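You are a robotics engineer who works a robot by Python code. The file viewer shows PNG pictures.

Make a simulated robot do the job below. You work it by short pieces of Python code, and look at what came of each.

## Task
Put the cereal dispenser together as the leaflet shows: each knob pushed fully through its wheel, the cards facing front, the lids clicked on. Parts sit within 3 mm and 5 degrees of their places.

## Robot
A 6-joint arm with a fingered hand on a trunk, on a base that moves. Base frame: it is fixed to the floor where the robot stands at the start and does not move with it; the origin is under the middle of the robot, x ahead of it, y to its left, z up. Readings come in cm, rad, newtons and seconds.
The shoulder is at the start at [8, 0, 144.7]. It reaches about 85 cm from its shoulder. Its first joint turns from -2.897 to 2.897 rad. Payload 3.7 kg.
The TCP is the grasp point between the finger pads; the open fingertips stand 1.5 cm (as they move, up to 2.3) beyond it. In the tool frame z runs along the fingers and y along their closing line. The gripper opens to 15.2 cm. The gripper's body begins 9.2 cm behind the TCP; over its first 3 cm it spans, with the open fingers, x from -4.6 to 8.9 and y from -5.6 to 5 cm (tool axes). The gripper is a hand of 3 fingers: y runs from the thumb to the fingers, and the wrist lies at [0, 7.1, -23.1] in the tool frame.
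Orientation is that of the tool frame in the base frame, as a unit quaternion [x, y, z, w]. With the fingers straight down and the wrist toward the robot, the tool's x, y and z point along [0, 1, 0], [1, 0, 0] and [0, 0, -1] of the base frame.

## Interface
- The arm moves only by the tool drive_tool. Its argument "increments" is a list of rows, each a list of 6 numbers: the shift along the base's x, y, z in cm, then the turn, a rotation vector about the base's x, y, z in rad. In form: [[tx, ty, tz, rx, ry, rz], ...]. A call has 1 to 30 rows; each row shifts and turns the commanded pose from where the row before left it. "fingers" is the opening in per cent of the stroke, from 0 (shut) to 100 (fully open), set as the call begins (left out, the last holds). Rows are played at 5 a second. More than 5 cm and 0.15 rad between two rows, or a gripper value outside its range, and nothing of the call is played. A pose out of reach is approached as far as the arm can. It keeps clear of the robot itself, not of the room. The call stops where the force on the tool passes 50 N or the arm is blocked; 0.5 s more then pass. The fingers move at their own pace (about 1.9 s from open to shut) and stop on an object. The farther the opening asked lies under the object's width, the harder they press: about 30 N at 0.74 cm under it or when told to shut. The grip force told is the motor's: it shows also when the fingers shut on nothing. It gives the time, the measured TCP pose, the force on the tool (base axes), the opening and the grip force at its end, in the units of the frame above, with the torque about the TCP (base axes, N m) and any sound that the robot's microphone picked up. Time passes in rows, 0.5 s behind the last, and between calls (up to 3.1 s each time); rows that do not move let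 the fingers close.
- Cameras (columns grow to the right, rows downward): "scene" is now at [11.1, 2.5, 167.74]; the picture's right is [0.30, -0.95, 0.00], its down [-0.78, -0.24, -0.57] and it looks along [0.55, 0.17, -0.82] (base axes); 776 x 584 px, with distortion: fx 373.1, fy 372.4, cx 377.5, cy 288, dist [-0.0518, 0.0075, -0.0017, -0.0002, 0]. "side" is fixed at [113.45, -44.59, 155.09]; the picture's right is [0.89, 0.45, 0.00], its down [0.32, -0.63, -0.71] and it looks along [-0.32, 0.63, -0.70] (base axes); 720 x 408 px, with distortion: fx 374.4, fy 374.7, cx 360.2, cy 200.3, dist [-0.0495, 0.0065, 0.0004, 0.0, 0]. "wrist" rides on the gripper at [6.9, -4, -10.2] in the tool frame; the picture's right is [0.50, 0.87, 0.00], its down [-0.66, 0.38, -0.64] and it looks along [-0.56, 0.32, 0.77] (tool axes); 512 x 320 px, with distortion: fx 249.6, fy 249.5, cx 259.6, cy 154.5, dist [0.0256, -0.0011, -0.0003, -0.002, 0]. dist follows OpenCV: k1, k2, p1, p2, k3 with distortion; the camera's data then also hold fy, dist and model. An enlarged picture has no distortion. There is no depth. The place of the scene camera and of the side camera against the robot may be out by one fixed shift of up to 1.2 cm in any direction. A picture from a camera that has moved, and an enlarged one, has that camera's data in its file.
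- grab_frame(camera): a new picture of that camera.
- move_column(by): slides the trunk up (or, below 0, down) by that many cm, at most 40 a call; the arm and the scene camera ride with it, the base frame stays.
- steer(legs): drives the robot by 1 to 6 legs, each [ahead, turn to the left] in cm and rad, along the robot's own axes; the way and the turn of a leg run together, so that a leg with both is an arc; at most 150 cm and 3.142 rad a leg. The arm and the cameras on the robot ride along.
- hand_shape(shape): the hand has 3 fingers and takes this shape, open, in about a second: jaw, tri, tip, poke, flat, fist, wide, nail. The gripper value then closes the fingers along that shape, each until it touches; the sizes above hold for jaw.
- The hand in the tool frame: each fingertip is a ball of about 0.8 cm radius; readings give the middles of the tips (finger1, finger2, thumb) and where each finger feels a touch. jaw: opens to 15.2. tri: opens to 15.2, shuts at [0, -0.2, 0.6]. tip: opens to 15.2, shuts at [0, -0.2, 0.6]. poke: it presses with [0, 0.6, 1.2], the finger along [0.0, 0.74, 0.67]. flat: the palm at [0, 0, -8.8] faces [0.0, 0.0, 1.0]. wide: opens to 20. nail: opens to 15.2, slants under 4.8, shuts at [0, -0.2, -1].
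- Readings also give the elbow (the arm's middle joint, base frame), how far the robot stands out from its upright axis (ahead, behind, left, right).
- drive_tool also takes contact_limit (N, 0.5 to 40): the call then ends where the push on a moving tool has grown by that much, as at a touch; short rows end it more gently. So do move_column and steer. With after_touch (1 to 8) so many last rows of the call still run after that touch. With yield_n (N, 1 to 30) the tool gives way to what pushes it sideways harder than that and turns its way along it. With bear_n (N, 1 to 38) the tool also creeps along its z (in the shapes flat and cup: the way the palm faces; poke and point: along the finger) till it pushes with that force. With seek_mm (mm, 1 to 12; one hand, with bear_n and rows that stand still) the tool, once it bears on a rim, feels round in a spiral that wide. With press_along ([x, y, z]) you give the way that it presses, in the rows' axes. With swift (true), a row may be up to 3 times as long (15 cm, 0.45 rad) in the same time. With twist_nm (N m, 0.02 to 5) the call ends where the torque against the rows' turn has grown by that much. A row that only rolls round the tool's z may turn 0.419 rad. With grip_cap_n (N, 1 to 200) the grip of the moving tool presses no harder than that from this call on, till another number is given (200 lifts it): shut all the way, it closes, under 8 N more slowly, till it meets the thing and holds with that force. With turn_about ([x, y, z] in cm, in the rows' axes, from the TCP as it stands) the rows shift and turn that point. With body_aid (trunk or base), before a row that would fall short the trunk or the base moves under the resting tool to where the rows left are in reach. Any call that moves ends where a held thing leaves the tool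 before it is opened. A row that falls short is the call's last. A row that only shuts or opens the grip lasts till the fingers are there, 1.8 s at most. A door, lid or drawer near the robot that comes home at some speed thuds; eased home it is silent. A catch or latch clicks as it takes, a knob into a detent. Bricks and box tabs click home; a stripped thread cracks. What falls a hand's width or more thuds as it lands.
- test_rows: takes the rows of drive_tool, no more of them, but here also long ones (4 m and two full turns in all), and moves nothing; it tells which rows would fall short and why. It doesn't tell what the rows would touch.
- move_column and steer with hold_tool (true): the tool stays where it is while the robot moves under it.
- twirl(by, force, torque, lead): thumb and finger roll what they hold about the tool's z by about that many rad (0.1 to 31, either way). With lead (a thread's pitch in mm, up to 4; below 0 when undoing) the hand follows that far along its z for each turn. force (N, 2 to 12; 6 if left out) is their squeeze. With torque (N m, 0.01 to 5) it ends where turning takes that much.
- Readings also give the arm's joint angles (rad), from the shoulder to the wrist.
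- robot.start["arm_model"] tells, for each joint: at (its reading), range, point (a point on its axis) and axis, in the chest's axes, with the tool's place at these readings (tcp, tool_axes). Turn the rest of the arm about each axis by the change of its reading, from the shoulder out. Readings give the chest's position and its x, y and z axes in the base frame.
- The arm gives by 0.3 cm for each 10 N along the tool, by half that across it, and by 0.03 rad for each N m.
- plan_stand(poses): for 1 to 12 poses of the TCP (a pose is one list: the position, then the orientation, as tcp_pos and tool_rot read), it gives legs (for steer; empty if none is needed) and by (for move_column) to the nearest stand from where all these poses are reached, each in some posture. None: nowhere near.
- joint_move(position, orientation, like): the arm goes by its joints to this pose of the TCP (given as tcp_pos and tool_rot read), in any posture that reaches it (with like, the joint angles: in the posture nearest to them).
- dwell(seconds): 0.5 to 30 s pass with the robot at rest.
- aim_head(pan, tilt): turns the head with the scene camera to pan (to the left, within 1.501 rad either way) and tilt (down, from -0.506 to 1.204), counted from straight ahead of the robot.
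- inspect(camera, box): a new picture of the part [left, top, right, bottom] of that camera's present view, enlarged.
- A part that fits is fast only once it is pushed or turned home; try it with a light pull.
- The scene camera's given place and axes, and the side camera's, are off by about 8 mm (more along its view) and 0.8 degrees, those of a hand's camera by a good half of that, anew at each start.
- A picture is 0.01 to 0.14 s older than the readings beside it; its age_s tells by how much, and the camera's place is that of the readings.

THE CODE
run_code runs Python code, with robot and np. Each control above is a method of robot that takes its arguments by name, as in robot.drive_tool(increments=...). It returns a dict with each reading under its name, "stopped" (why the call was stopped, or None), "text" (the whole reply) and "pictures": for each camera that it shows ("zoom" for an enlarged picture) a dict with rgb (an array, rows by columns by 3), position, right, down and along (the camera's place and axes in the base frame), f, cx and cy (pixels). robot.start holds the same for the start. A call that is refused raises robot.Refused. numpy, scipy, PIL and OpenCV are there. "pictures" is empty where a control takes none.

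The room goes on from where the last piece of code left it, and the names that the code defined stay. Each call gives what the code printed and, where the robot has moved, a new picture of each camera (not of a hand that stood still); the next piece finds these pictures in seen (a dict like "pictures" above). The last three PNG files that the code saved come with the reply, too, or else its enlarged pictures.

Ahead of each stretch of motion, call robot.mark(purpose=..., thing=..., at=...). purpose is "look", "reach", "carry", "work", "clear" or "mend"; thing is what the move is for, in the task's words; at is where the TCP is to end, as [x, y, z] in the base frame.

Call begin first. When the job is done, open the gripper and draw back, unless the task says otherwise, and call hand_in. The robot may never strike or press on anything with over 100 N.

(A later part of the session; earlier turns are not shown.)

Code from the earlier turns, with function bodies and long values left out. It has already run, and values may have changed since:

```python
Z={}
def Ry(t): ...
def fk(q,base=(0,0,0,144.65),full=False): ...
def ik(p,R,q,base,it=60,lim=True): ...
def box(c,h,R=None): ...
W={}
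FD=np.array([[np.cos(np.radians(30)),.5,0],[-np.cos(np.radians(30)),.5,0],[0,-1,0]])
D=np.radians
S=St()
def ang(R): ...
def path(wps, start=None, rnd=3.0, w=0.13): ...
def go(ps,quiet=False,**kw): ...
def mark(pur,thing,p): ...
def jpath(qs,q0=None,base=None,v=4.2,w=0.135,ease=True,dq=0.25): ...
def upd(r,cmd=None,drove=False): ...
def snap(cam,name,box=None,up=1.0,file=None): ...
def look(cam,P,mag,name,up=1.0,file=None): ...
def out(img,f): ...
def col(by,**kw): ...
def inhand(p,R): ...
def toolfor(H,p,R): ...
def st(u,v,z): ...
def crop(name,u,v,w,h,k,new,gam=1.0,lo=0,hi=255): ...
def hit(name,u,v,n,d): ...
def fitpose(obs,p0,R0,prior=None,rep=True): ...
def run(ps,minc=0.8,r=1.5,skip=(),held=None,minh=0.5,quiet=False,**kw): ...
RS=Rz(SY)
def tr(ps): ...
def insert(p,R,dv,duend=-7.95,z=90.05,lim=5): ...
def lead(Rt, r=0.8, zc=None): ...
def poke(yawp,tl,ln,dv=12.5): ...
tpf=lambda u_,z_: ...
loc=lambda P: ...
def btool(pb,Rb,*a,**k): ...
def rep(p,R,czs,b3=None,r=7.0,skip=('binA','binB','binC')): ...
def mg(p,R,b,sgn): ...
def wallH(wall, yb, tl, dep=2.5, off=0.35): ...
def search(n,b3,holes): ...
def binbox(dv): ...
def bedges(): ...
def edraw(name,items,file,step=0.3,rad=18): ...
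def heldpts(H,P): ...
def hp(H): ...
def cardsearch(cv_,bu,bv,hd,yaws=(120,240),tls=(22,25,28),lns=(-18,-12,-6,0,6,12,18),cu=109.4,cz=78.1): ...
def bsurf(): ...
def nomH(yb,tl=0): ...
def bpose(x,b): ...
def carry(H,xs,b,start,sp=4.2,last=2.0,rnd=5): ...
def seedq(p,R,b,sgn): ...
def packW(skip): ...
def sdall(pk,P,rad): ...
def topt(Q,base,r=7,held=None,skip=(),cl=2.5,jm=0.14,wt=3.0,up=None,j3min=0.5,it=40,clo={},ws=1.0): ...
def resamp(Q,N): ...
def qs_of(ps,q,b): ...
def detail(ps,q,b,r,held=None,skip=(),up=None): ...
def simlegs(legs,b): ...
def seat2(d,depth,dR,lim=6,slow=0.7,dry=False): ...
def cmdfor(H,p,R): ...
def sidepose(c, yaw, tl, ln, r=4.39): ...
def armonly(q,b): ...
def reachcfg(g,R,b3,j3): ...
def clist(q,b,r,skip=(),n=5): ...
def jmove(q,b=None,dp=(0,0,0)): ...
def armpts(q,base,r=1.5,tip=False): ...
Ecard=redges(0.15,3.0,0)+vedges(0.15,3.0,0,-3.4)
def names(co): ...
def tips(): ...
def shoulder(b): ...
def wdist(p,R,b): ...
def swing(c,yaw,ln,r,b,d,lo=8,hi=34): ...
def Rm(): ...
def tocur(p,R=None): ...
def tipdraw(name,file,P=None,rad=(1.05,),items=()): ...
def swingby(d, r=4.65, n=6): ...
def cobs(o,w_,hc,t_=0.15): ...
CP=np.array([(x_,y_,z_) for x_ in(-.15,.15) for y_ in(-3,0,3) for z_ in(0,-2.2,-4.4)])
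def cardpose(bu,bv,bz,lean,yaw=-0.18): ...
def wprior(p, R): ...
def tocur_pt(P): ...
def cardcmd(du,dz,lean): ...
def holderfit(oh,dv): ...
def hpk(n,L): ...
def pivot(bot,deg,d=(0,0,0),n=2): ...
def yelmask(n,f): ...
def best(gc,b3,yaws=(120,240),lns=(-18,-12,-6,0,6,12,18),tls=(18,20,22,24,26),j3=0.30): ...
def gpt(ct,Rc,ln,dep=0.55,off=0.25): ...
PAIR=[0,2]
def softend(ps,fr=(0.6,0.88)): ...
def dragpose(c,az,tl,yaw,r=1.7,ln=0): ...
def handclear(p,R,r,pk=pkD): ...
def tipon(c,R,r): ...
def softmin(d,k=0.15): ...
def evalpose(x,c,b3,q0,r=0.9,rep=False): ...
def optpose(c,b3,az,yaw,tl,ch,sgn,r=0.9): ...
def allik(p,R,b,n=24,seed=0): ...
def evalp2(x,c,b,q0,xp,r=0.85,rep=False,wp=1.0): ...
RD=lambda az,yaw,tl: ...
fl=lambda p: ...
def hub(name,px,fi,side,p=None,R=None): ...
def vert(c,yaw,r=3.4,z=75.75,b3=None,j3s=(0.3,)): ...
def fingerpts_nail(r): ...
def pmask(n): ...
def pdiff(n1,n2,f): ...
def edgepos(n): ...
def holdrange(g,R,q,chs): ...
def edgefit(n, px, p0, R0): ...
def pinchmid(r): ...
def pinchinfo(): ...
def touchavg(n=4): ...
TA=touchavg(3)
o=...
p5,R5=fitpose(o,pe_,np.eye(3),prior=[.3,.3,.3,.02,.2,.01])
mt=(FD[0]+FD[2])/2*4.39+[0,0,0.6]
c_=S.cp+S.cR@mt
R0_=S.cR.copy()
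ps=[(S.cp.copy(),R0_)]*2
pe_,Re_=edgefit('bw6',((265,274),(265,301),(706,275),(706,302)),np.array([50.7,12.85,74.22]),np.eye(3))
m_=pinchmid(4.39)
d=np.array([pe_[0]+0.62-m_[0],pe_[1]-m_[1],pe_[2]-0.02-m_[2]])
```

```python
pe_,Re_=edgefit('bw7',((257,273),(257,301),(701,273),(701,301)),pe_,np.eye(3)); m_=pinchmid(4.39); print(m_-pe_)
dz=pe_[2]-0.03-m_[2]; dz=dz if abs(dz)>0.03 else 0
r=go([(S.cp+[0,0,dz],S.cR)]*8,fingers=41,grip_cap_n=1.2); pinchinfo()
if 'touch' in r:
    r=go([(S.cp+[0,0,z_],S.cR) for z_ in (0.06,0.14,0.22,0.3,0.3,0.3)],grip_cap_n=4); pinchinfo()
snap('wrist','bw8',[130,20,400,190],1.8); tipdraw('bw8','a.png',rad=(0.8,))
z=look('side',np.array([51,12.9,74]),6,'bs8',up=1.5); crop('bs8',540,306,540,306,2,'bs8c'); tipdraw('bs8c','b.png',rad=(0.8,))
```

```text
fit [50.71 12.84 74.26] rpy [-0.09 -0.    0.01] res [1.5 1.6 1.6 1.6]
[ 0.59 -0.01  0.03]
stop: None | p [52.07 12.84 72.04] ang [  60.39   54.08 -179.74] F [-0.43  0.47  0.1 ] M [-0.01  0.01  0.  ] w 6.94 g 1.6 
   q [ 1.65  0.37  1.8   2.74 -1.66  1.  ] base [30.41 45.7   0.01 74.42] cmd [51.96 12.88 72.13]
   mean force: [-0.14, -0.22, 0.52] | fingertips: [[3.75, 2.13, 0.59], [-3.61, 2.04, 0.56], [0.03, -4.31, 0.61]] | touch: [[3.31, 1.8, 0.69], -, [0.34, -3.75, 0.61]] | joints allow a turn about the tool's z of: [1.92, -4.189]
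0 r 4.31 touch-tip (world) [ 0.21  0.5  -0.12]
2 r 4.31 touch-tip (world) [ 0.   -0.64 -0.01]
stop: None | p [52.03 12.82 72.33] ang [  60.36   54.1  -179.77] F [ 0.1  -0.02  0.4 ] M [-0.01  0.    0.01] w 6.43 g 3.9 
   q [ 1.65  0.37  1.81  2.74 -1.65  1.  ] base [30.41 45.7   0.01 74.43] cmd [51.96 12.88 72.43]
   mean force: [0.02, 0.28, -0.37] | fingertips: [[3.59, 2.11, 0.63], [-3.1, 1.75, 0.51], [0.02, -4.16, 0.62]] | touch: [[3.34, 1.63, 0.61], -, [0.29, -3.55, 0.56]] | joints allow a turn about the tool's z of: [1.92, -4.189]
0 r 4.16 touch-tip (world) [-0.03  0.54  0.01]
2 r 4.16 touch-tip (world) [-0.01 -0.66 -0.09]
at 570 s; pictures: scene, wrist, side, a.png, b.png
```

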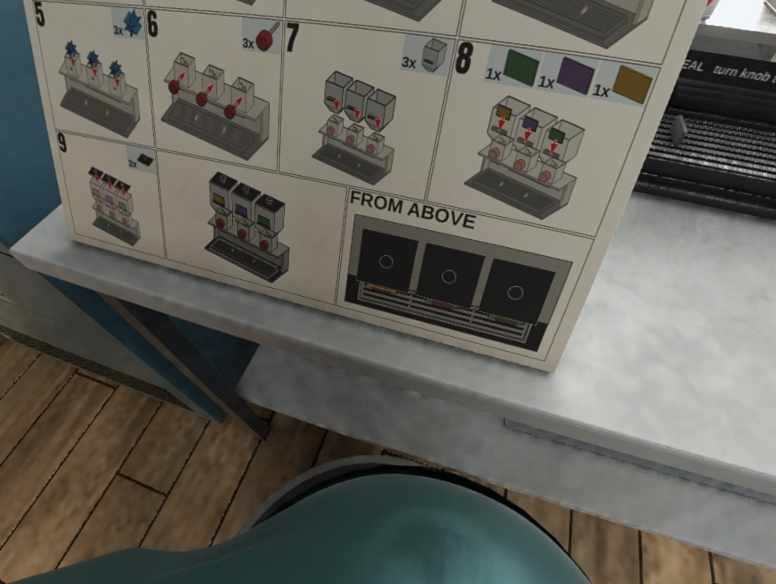

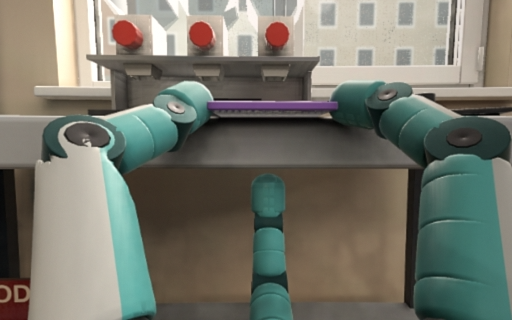

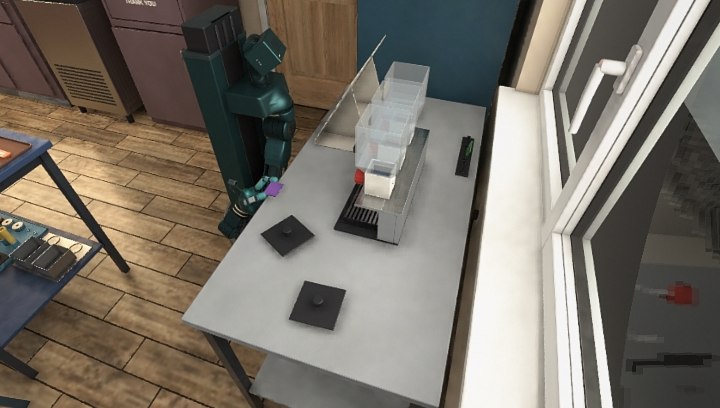

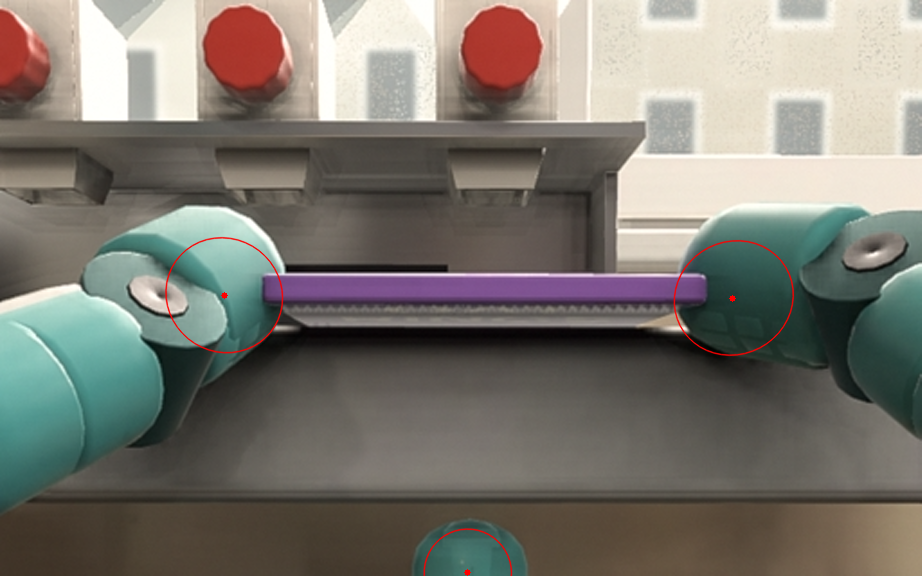

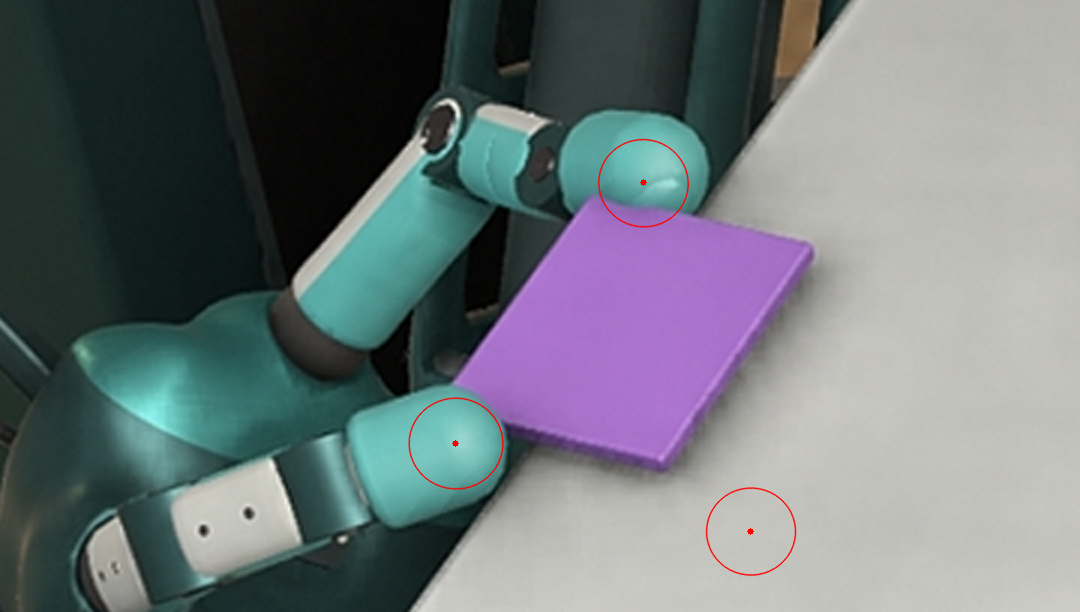

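```python
r=robot.dwell(seconds=4); upd(r,(S.cp,S.cR)); pinchinfo()
snap('wrist','bw9',[130,20,400,190],1.8)
def rowpos(n,x0=400,x1=560,y0=255,y1=312):
    m=pmask(n)[y0:y1,x0:x1].mean(1); m=m/m.max(); return np.round(y0+np.argmax(m>0.5)-1+(0.5-m[np.argmax(m>0.5)-1])/(m[np.argmax(m>0.5)]-m[np.argmax(m>0.5)-1]),2)
print(rowpos('bw8'),rowpos('bw9'))
# card frame: x = back normal, y = along v, z = toward its top edge; origin at the top edge
Rflat=np.c_[[0,0,1.],[0,1,0],[-1,0,0]]
o=[('bw8',263,275,(1,1,0)),('bw8',263,303,(-1,1,0)),('bw8',707,275,(1,-1,0)),('bw8',707,303,(-1,-1,0)),('bw8',305,328,(-1,1,-1)),('bw8',637,329,(-1,-1,-1))]
pc,Rc=fitpose(cobs(o,2.98,4.4,0.165),pe_+[0,0,.15],Rflat,prior=[.3,.3,.3,.02,.03,.02]); Hc=inhand(pc,Rc); print('tips in card',np.round((tips()[PAIR]-pc)@Rc,2),'phi',np.degrees(np.arccos(-Rc[:,2]@S.R[:,2])))
HP=heldpts(Hc,CP)
tp,tR=toolfor(Hc,*cardpose(82.35,22.74,100.4,2)); print(tp,ang(tR),[(ch,round(mg(tp,tR,S.base[:3]+(ch,),1),2)) for ch in (120,128,135,140,144,147.2)])
pH,RH=np.array([60.,2,88.]),RD(-28,240,65)
qh0,ok=ik(pH,RH,np.array([1.6,1.32,1.73,1.66,-1.61,2.14]),S.base); m,Qh=holdrange(pH,RH,qh0,(S.base[3],85,95,105,114.4,125,135)); print(m,np.round(Qh,2))
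mt=np.array(S.r['fingertips'])[PAIR].mean(0); c_=S.cp+S.cR@mt
def piv(dc,deg): R_=Ry(D(deg))@S.cR; return c_+np.array(dc)-R_@mt,R_
wps=[piv([-0.3,0,0.9],8)+(0.7,),piv([-1.7,0,2.4],26)+(1.0,),piv([-2.0,0,5.0],45)+(1.4,),piv([-0.2,-1,9.0],58)+(1.8,),(pH,RH,2.2)]
psX=path(wps,rnd=1.5,w=0.085); print(len(psX)); Wt=W['table']; W['table']=box([82.35,25.5,72.65],[30,60,1.4]); detail(psX,S.q,S.base,[4.2,3.6,4.2],held=HP,skip=('cf',)); print(tr(psX))
```

```text
0 r 4.16 touch-tip (world) [ 0.02  0.58 -0.02]
2 r 4.16 touch-tip (world) [ 0.04 -0.65 -0.08]
272.33 272.36
fit [50.61 12.75 74.4 ] rpy [-30.92 -89.87  30.96] res [1.5 1.8 2.  1.3 5.9 5.1]
tips in card [[-0.03 -3.56 -0.71]
 [-0.    3.65 -0.7 ]] phi 36.004962959235584
[ 80.18  22.8  103.31] [239.75  38.    -0.41] [(120, 0.07), (128, 0.13), (135, 0.21), (140, 0.27), (144, 0.32), (147.2, 0.37)]
0.3037426519202271 [[ 1.6   1.3   1.79  1.7  -1.61  2.19]
 [ 1.6   1.    1.97  1.69 -1.63  2.06]
 [ 1.6   0.73  2.02  1.68 -1.65  1.84]
 [ 1.6   0.49  1.96  1.65 -1.68  1.55]
 [ 1.6   0.34  1.8   1.61 -1.7   1.24]
 [ 1.6   0.26  1.5   1.56 -1.7   0.86]
 [ 1.6   0.31  1.04  1.51 -1.69  0.44]]
20
[51.8 12.9 72.7] yaw 288 tilt 124 m 0.14 j3 1.82 held 0.4 table (0.33, 'table') 
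[51.3 12.9 73.2] yaw 285 tilt 119 m 0.17 j3 1.85 held 0.7 table (-0.02, 'table') 
[50.9 12.9 73.6] yaw 283 tilt 114 m 0.20 j3 1.87 held 0.8 table (-0.23, 'table') 
[50.3 12.9 74. ] yaw 281 tilt 109 m 0.23 j3 1.89 held 0.9 table (-0.36, 'table') 
[49.8 12.9 74.4] yaw 278 tilt 104 m 0.25 j3 1.90 held 1.0 table (0.15, 'table') 
[49.4 12.9 75. ] yaw 275 tilt 99 m 0.27 j3 1.91 held 1.3 table (0.86, 'table') 
[49.  12.9 75.6] yaw 273 tilt 94 m 0.29 j3 1.91 held 1.6 table (1.5, 'table') 
[48.7 12.9 76.3] yaw 270 tilt 89 m 0.32 j3 1.91 held 2.0 table (2.08, 'table') 
[48.6 12.9 77. ] yaw 267 tilt 85 m 0.34 j3 1.90 held 2.4 table (2.58, 'table') 
[48.6 12.7 77.9] yaw 264 tilt 80 m 0.32 j3 1.89 held 3.1 table (2.92, 'table') 
[49.  12.4 79.5] yaw 261 tilt 75 m 0.31 j3 1.86 held 4.3 table (3.21, 'table') 
[49.5 12.  81.1] yaw 259 tilt 70 m 0.28 j3 1.82 held 5.6 table (3.9, 'table') 
[50.5 11.1 82.3] yaw 255 tilt 68 m 0.29 j3 1.80 held 6.7 table (4.33, 'table') 
[52.   9.7 83.2] yaw 251 tilt 67 m 0.32 j3 1.81 held 7.6 table (4.62, 'table') 
[53.5  8.3 84.1] yaw 247 tilt 67 m 0.34 j3 1.81 held 8.4 table (5.09, 'table') 
[54.9  6.9 84.9] yaw 243 tilt 66 m 0.36 j3 1.81 held 9.3 table (5.75, 'table') 
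[56.4  5.5 85.8] yaw 239 tilt 66 m 0.38 j3 1.81 held 9.5 L1 (6.64, 'table') 
[57.8  4.1 86.7] yaw 235 tilt 66 m 0.39 j3 1.81 held 9.5 L1k (7.54, 'table') 
[59.3  2.7 87.6] yaw 230 tilt 65 m 0.40 j3 1.80 held 9.5 L1k (8.44, 'table') 
[60.  2. 88.] yaw 228 tilt 65 m 0.40 j3 1.79 held 9.7 L1k (8.82, 'L1') 
every row is in reach
at 574 s; pictures: scene, wrist, side, 1005_zoom.png
```

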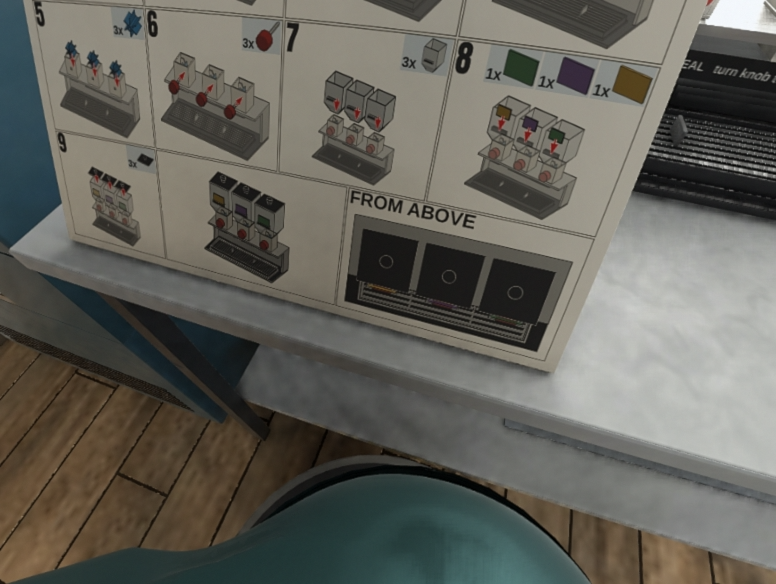

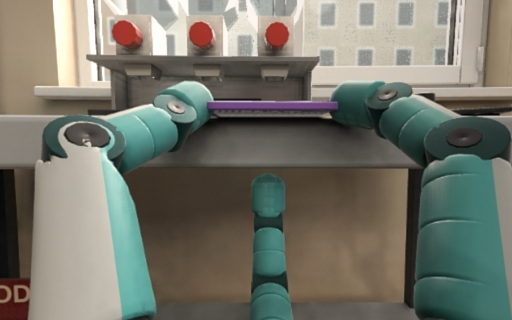

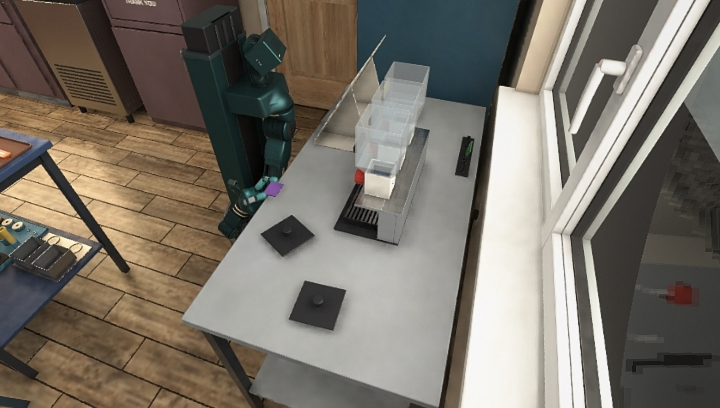

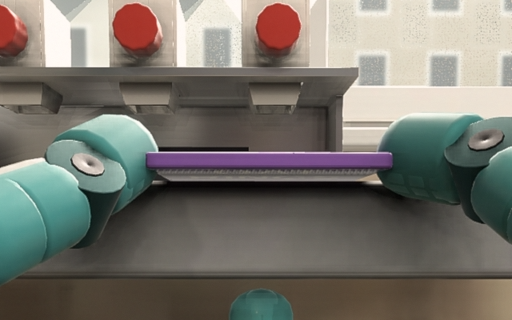

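```python
wps=[piv([-1.3,0,0.4],3)+(0.6,),piv([-2.8,0,1.2],13)+(0.9,),piv([-3.2,0,3.0],31)+(1.2,),piv([-2.3,0,5.8],47)+(1.5,),piv([0.2,-1.2,9.3],58)+(1.8,),(pH,RH,2.2)]
psX=path(wps,rnd=1.0,w=0.085); print(len(psX)); detail(psX[:12],S.q,S.base,[4.2,3.6,4.2],held=HP,skip=('cf',))
W.pop('cf')
mark('carry','OAT RINGS card',tp)
r=run(psX,minc=0.45,r=[4.2,3.6,4.2],held=HP,minh=0.25,contact_limit=None) if False else run(psX,minc=0.45,r=np.array([4.2,3.6,4.2]),held=HP,minh=0.25)
snap('wrist','bwA',[130,20,400,190],1.8); print(rowpos('bwA')); pinchinfo(); out(Z['bwA']['rgb'],'a.png')
```

```text
22
[51.7 12.9 72.5] yaw 288 tilt 125 m 0.12 j3 1.81 held 0.3 table (0.42, 'table') 
[51.1 12.9 72.7] yaw 288 tilt 124 m 0.12 j3 1.82 held 0.4 table (0.32, 'table') 
[50.5 12.9 72.9] yaw 287 tilt 123 m 0.12 j3 1.83 held 0.5 table (0.19, 'table') 
[49.7 12.9 73.1] yaw 285 tilt 118 m 0.15 j3 1.84 held 0.6 table (0.19, 'table') 
[48.9 12.9 73.6] yaw 283 tilt 114 m 0.17 j3 1.86 held 0.8 table (0.71, 'table') 
[48.5 12.9 74. ] yaw 281 tilt 109 m 0.19 j3 1.87 held 1.0 table (1.25, 'table') 
[48.1 12.9 74.4] yaw 278 tilt 104 m 0.22 j3 1.88 held 1.3 table (1.78, 'table') 
[47.9 12.9 74.9] yaw 275 tilt 99 m 0.24 j3 1.89 held 1.6 table (2.32, 'table') 
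[47.7 12.9 75.5] yaw 273 tilt 94 m 0.27 j3 1.89 held 1.9 table (2.79, 'table') 
[47.7 12.9 76.4] yaw 270 tilt 89 m 0.29 j3 1.90 held 2.4 table (3.11, 'table') 
[47.8 12.9 77.3] yaw 267 tilt 85 m 0.32 j3 1.89 held 2.9 table (3.33, 'table') 
[48.  12.8 78.2] yaw 264 tilt 80 m 0.32 j3 1.88 held 3.4 table (3.49, 'table') 
 rows 22 bad [] margin 0.12 jump 0.11 clear (0.19, 'table', 2) ('held', (9.54, 'L1k', 20)) q [ 1.6   1.3   1.79  1.7  -1.61  2.19]
Traceback (most recent call last):
  File "code362", line 5, in <module>
    r=run(psX,minc=0.45,r=[4.2,3.6,4.2],held=HP,minh=0.25,contact_limit=None) if False else run(psX,minc=0.45,r=np.array([4.2,3.6,4.2]),held=HP,minh=0.25)
                                                                                            ~~~^^^^^^^^^^^^^^^^^^^^^^^^^^^^^^^^^^^^^^^^^^^^^^^^^^^^^^^^^^^
  File "code83", line 22, in run
    if not(chk.ok and chk.c>=minc and chk.h>=minh and 'every row' in t): raise RuntimeError('not run: '+t)
                                                                         ^^^^^^^^^^^^^^^^^^^^^^^^^^^^^^^^^
RuntimeError: not run: every row is in reach
at 574 s; pictures: scene, wrist, side
```

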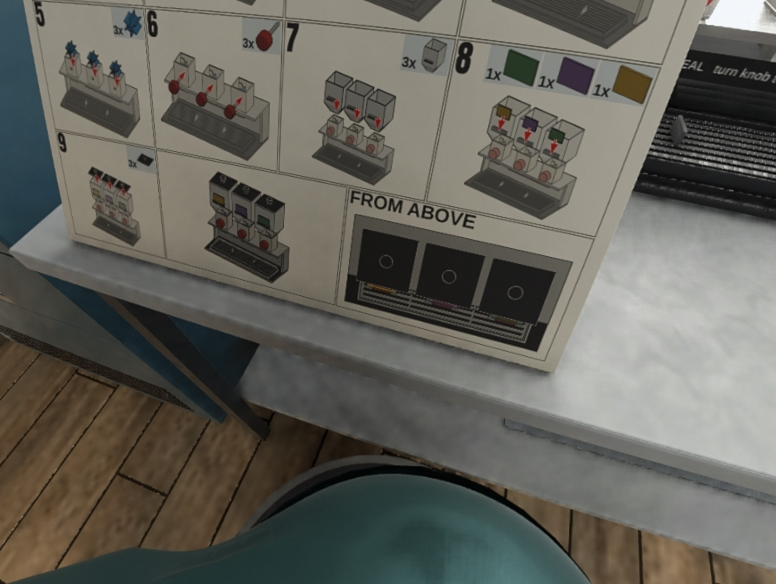

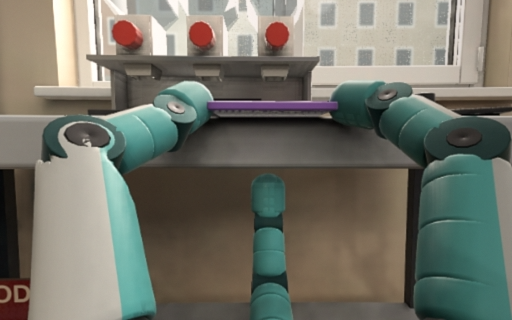

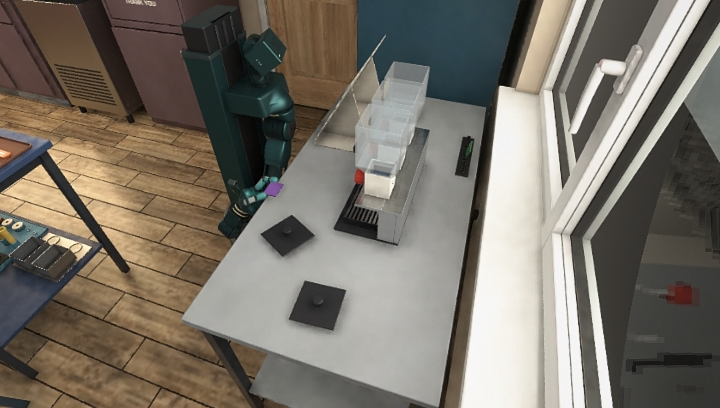

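```python
wps=[piv([-1.4,0,0.15],1)+(0.6,),piv([-3.0,0,0.65],8)+(0.9,),piv([-3.3,0,2.8],29)+(1.2,),piv([-2.3,0,5.8],47)+(1.5,),piv([0.2,-1.2,9.3],58)+(1.8,),(pH,RH,2.2)]
psX=path(wps,rnd=1.0,w=0.085); print(len(psX))
r=run(psX,minc=0.3,r=np.array([4.2,3.6,4.2]),held=HP,minh=0.25)
snap('wrist','bwA',[130,20,400,190],1.8); print(rowpos('bwA')); pinchinfo(); out(Z['bwA']['rgb'],'a.png')
```

```text
23
 rows 23 bad [] margin 0.10 jump 0.11 clear (0.34, 'table', 2) ('held', (9.54, 'L1k', 21)) q [ 1.6   1.3   1.79  1.7  -1.61  2.19]
stop: None | p [60.08  1.93 87.95] ang [188.44  53.34 -45.18] F [ 0.05  0.3  -0.2 ] M [-0.04 -0.02  0.04] w 6.43 g 3.1 
   q [ 1.6   1.29  1.79  1.7  -1.61  2.18] base [30.41 45.7   0.01 74.43] cmd [60.  2. 88.]
   fingertips: [[3.59, 2.11, 0.63], [-3.03, 1.76, 0.52], [0.02, -4.16, 0.62]] | touch: [[3.36, 1.56, 0.56], -, [0.3, -3.57, 0.58]] | joints allow a turn about the tool's z of: [0.698, -0.524]
272.29
0 r 4.16 touch-tip (world) [0.25 0.54 0.1 ]
2 r 4.16 touch-tip (world) [-0.36 -0.55 -0.03]
at 579 s; pictures: scene, wrist, side, a.png
```

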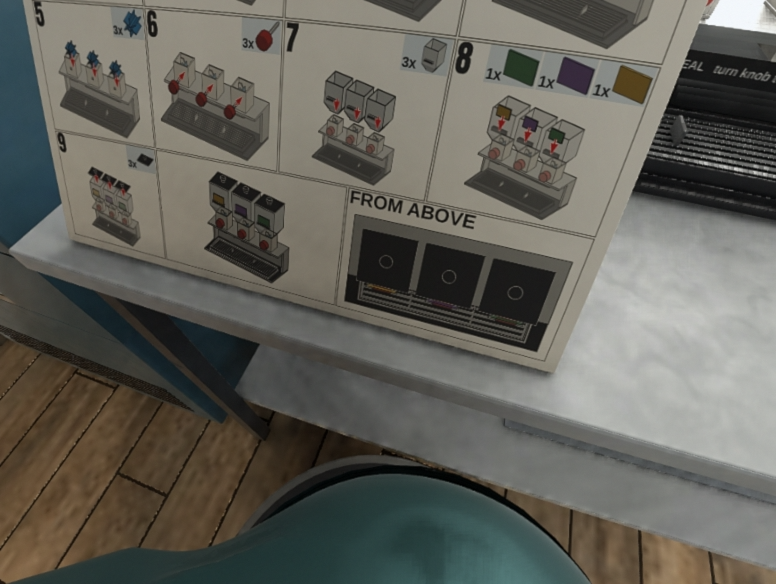

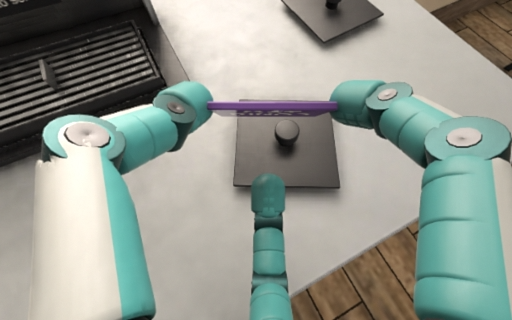

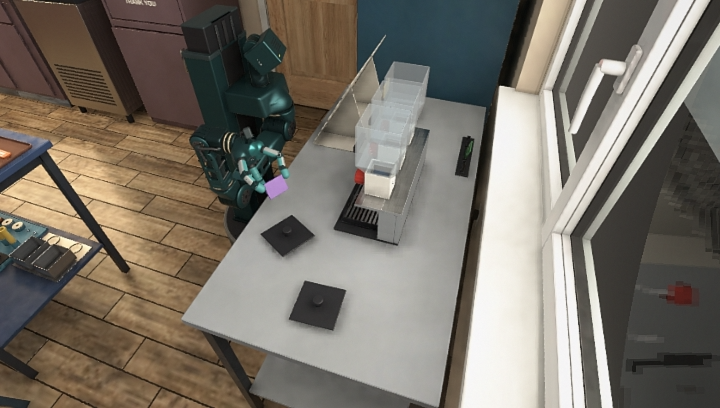

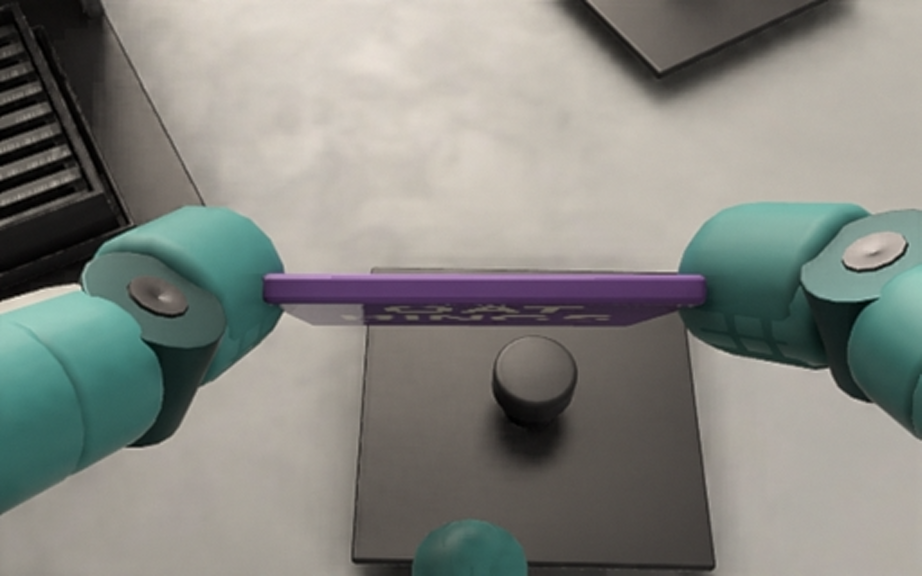

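```python
snap('wrist','L1a',[210,85,370,195],1.8); snap('wrist','L2a',[260,0,400,60],1.8)
r=col(40,hold_tool=True)
snap('wrist','bwB',[130,20,400,190],1.8); print(rowpos('bwB'))
ok_=(not r['stopped']) and abs(rowpos('bwB')-272.3)<2.5
if ok_:
    r=col(28)
    th_p,tR=toolfor(Hc,*cardpose(81.9,22.74,102.45,4))
    qh,ok=seedq(th_p,tR,S.base,1); qpre,ok2=ik(th_p+[-3.0,-0.5,2.0],tR,qh,S.base); print(qh,ok,ok2,clist(qh,S.base,np.array([4.2,3.6,4.2])))
    ps=softend(jpath([qpre,qh],v=2.4,w=0.1,dq=0.15))
    r=run(ps,minc=0.6,r=np.array([4.2,3.6,4.2]),held=HP,minh=0.5)
    print(hp(Hc)[0],tips())
    pbm=st(0,0,109.1)
    z=look('side',np.array([82.3,22.7,103.5]),6,'hs1',up=1.5); tipdraw('hs1','a.png',rad=(0.8,),items=[(Ecard,*hp(Hc),(255,255,0)),(bedges(),pbm,RS,(0,255,0))])
    snap('wrist','hw1',[130,20,400,190],1.8); tipdraw('hw1','b.png',rad=(0.8,),items=[(Ecard,*hp(Hc),(255,255,0)),(bedges(),pbm,RS,(0,255,0))])
    z=look('scene',np.array([82.3,22.7,103.5]),6,'hc1',up=1.2); tipdraw('hc1','c.png',rad=(0.8,),items=[(Ecard,*hp(Hc),(255,255,0)),(bedges(),pbm,RS,(0,255,0))])
```

```text
stop: None | p [60.15  1.93 87.78] ang [188.89  52.99 -45.01] F [ 0.29  0.56 -0.5 ] M [-0.01  0.01 -0.01] w 6.43 g 4.0 
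   q [ 1.6   0.34  1.79  1.61 -1.7   1.23] base [ 30.41  45.7    0.01 114.24] cmd [60.  2. 88.]
   fingertips: [[3.59, 2.11, 0.63], [-3.03, 1.76, 0.52], [-0.03, -4.12, 0.64]] | touch: [[3.27, 1.56, 0.55], -, [0.31, -3.66, 0.62]]
271.4
stop: None | p [ 60.18   1.96 115.9 ] ang [189.    53.08 -44.87] F [ 0.2  -0.03 -0.6 ] M [0.01 0.02 0.01] w 6.43 g 3.9 
   q [ 1.6   0.34  1.79  1.61 -1.7   1.23] base [ 30.41  45.7    0.01 142.52] cmd [ 60.   2. 116.]
   fingertips: [[3.59, 2.11, 0.63], [-3.03, 1.76, 0.52], [-0.03, -4.12, 0.64]] | touch: [[3.33, 1.63, 0.56], -, [0.33, -3.68, 0.6]]
[ 0.89  0.28  1.81  1.21 -1.73  1.42] True True [('BM', 0.3), ('BL', 2.2), ('BR', 2.3), ('HM', 3.6), ('cy', 4.8)]
 rows 17 bad [] margin 0.19 jump 0.06 clear (0.33, 'BM', 16) ('held', (0.84, 'HM', 16)) q [ 0.89  0.28  1.81  1.21 -1.73  1.42]
Traceback (most recent call last):
  File "code364", line 10, in <module>
    r=run(ps,minc=0.6,r=np.array([4.2,3.6,4.2]),held=HP,minh=0.5)
  File "code83", line 22, in run
    if not(chk.ok and chk.c>=minc and chk.h>=minh and 'every row' in t): raise RuntimeError('not run: '+t)
                                                                         ^^^^^^^^^^^^^^^^^^^^^^^^^^^^^^^^^
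RuntimeError: not run: every row is in reach
at 589 s; pictures: scene, wrist, side, 1014_zoom.png, 1015_zoom.png, 1017_zoom.png
```

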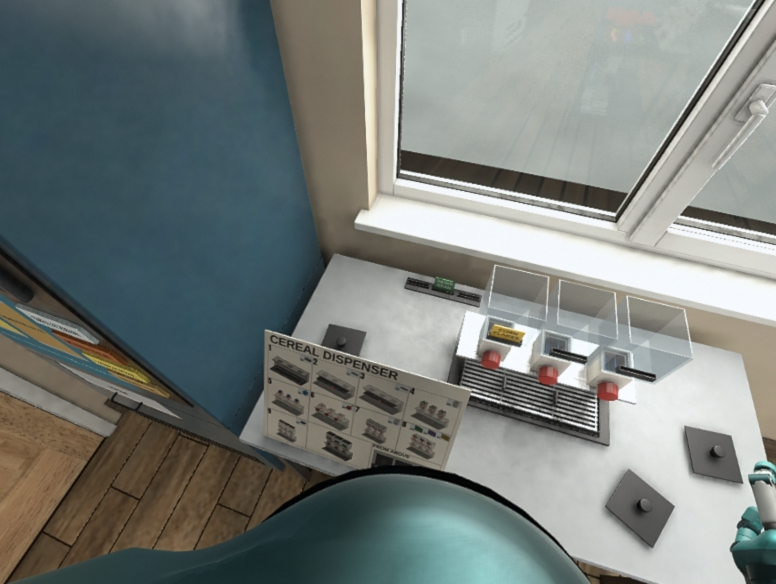

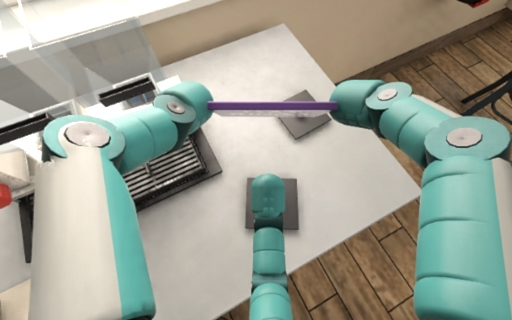

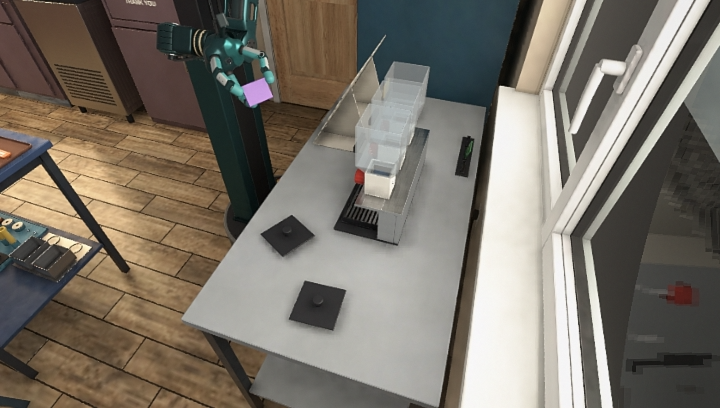

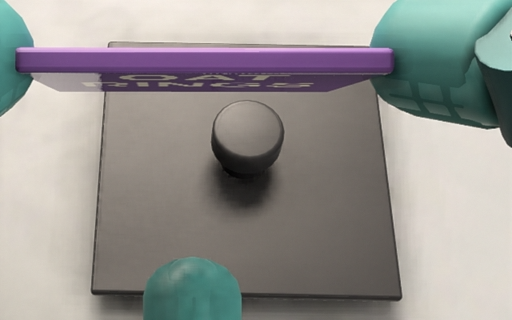

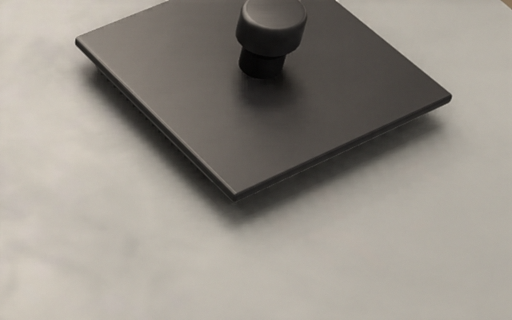

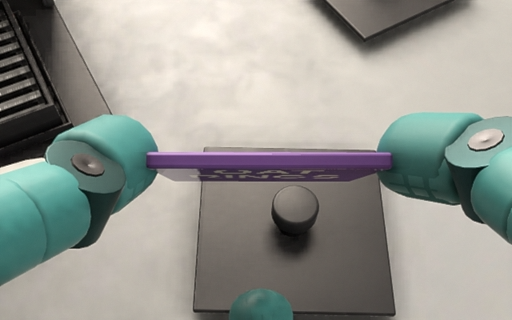

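```python
th_p,tR=toolfor(Hc,*cardpose(81.65,22.74,102.45,6))
qh,ok=seedq(th_p,tR,S.base,1); qpre,ok2=ik(th_p+[-3.0,-0.5,2.0],tR,qh,S.base)
ps=softend(jpath([qpre,qh],v=2.4,w=0.1,dq=0.15))
r=run(ps,minc=0.6,r=np.array([4.2,3.6,4.2]),held=HP,minh=0.5)
print(hp(Hc)[0],tips())
pbm=st(0,0,109.1)
z=look('side',np.array([82.3,22.7,103.5]),6,'hs1',up=1.5); tipdraw('hs1','a.png',rad=(0.8,),items=[(Ecard,*hp(Hc),(255,255,0)),(bedges(),pbm,RS,(0,255,0))])
snap('wrist','hw1',[130,20,400,190],1.8); tipdraw('hw1','b.png',rad=(0.8,),items=[(Ecard,*hp(Hc),(255,255,0)),(bedges(),pbm,RS,(0,255,0))])
z=look('scene',np.array([82.3,22.7,103.5]),6,'hc1',up=1.2); tipdraw('hc1','c.png',rad=(0.8,),items=[(Ecard,*hp(Hc),(255,255,0)),(bedges(),pbm,RS,(0,255,0))])
```

```text
rows 17 bad [] margin 0.20 jump 0.06 clear (0.71, 'BM', 16) ('held', (0.87, 'HM', 16)) q [ 0.91  0.26  1.81  1.23 -1.71  1.38]
stop: None | p [ 79.43  22.78 105.18] ang [240.14  41.88  -0.16] F [ 0.17 -0.23 -0.6 ] M [-0.01 -0.01  0.02] w 6.43 g 3.7 
   q [ 0.91  0.27  1.8   1.23 -1.72  1.38] base [ 30.41  45.7    0.01 142.49] cmd [ 79.28  22.81 105.2 ]
   fingertips: [[3.59, 2.11, 0.63], [-3.03, 1.76, 0.52], [-0.03, -4.12, 0.64]] | touch: [[3.33, 1.53, 0.56], -, [0.29, -3.65, 0.61]] | joints allow a turn about the tool's z of: [1.571, -0.524]
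[ 81.34  22.73 106.81] [[ 81.39  19.16 106.1 ]
 [ 77.17  22.75 102.46]
 [ 81.37  26.37 106.05]]
at 593 s; pictures: scene, wrist, side, a.png, b.png, c.png
```

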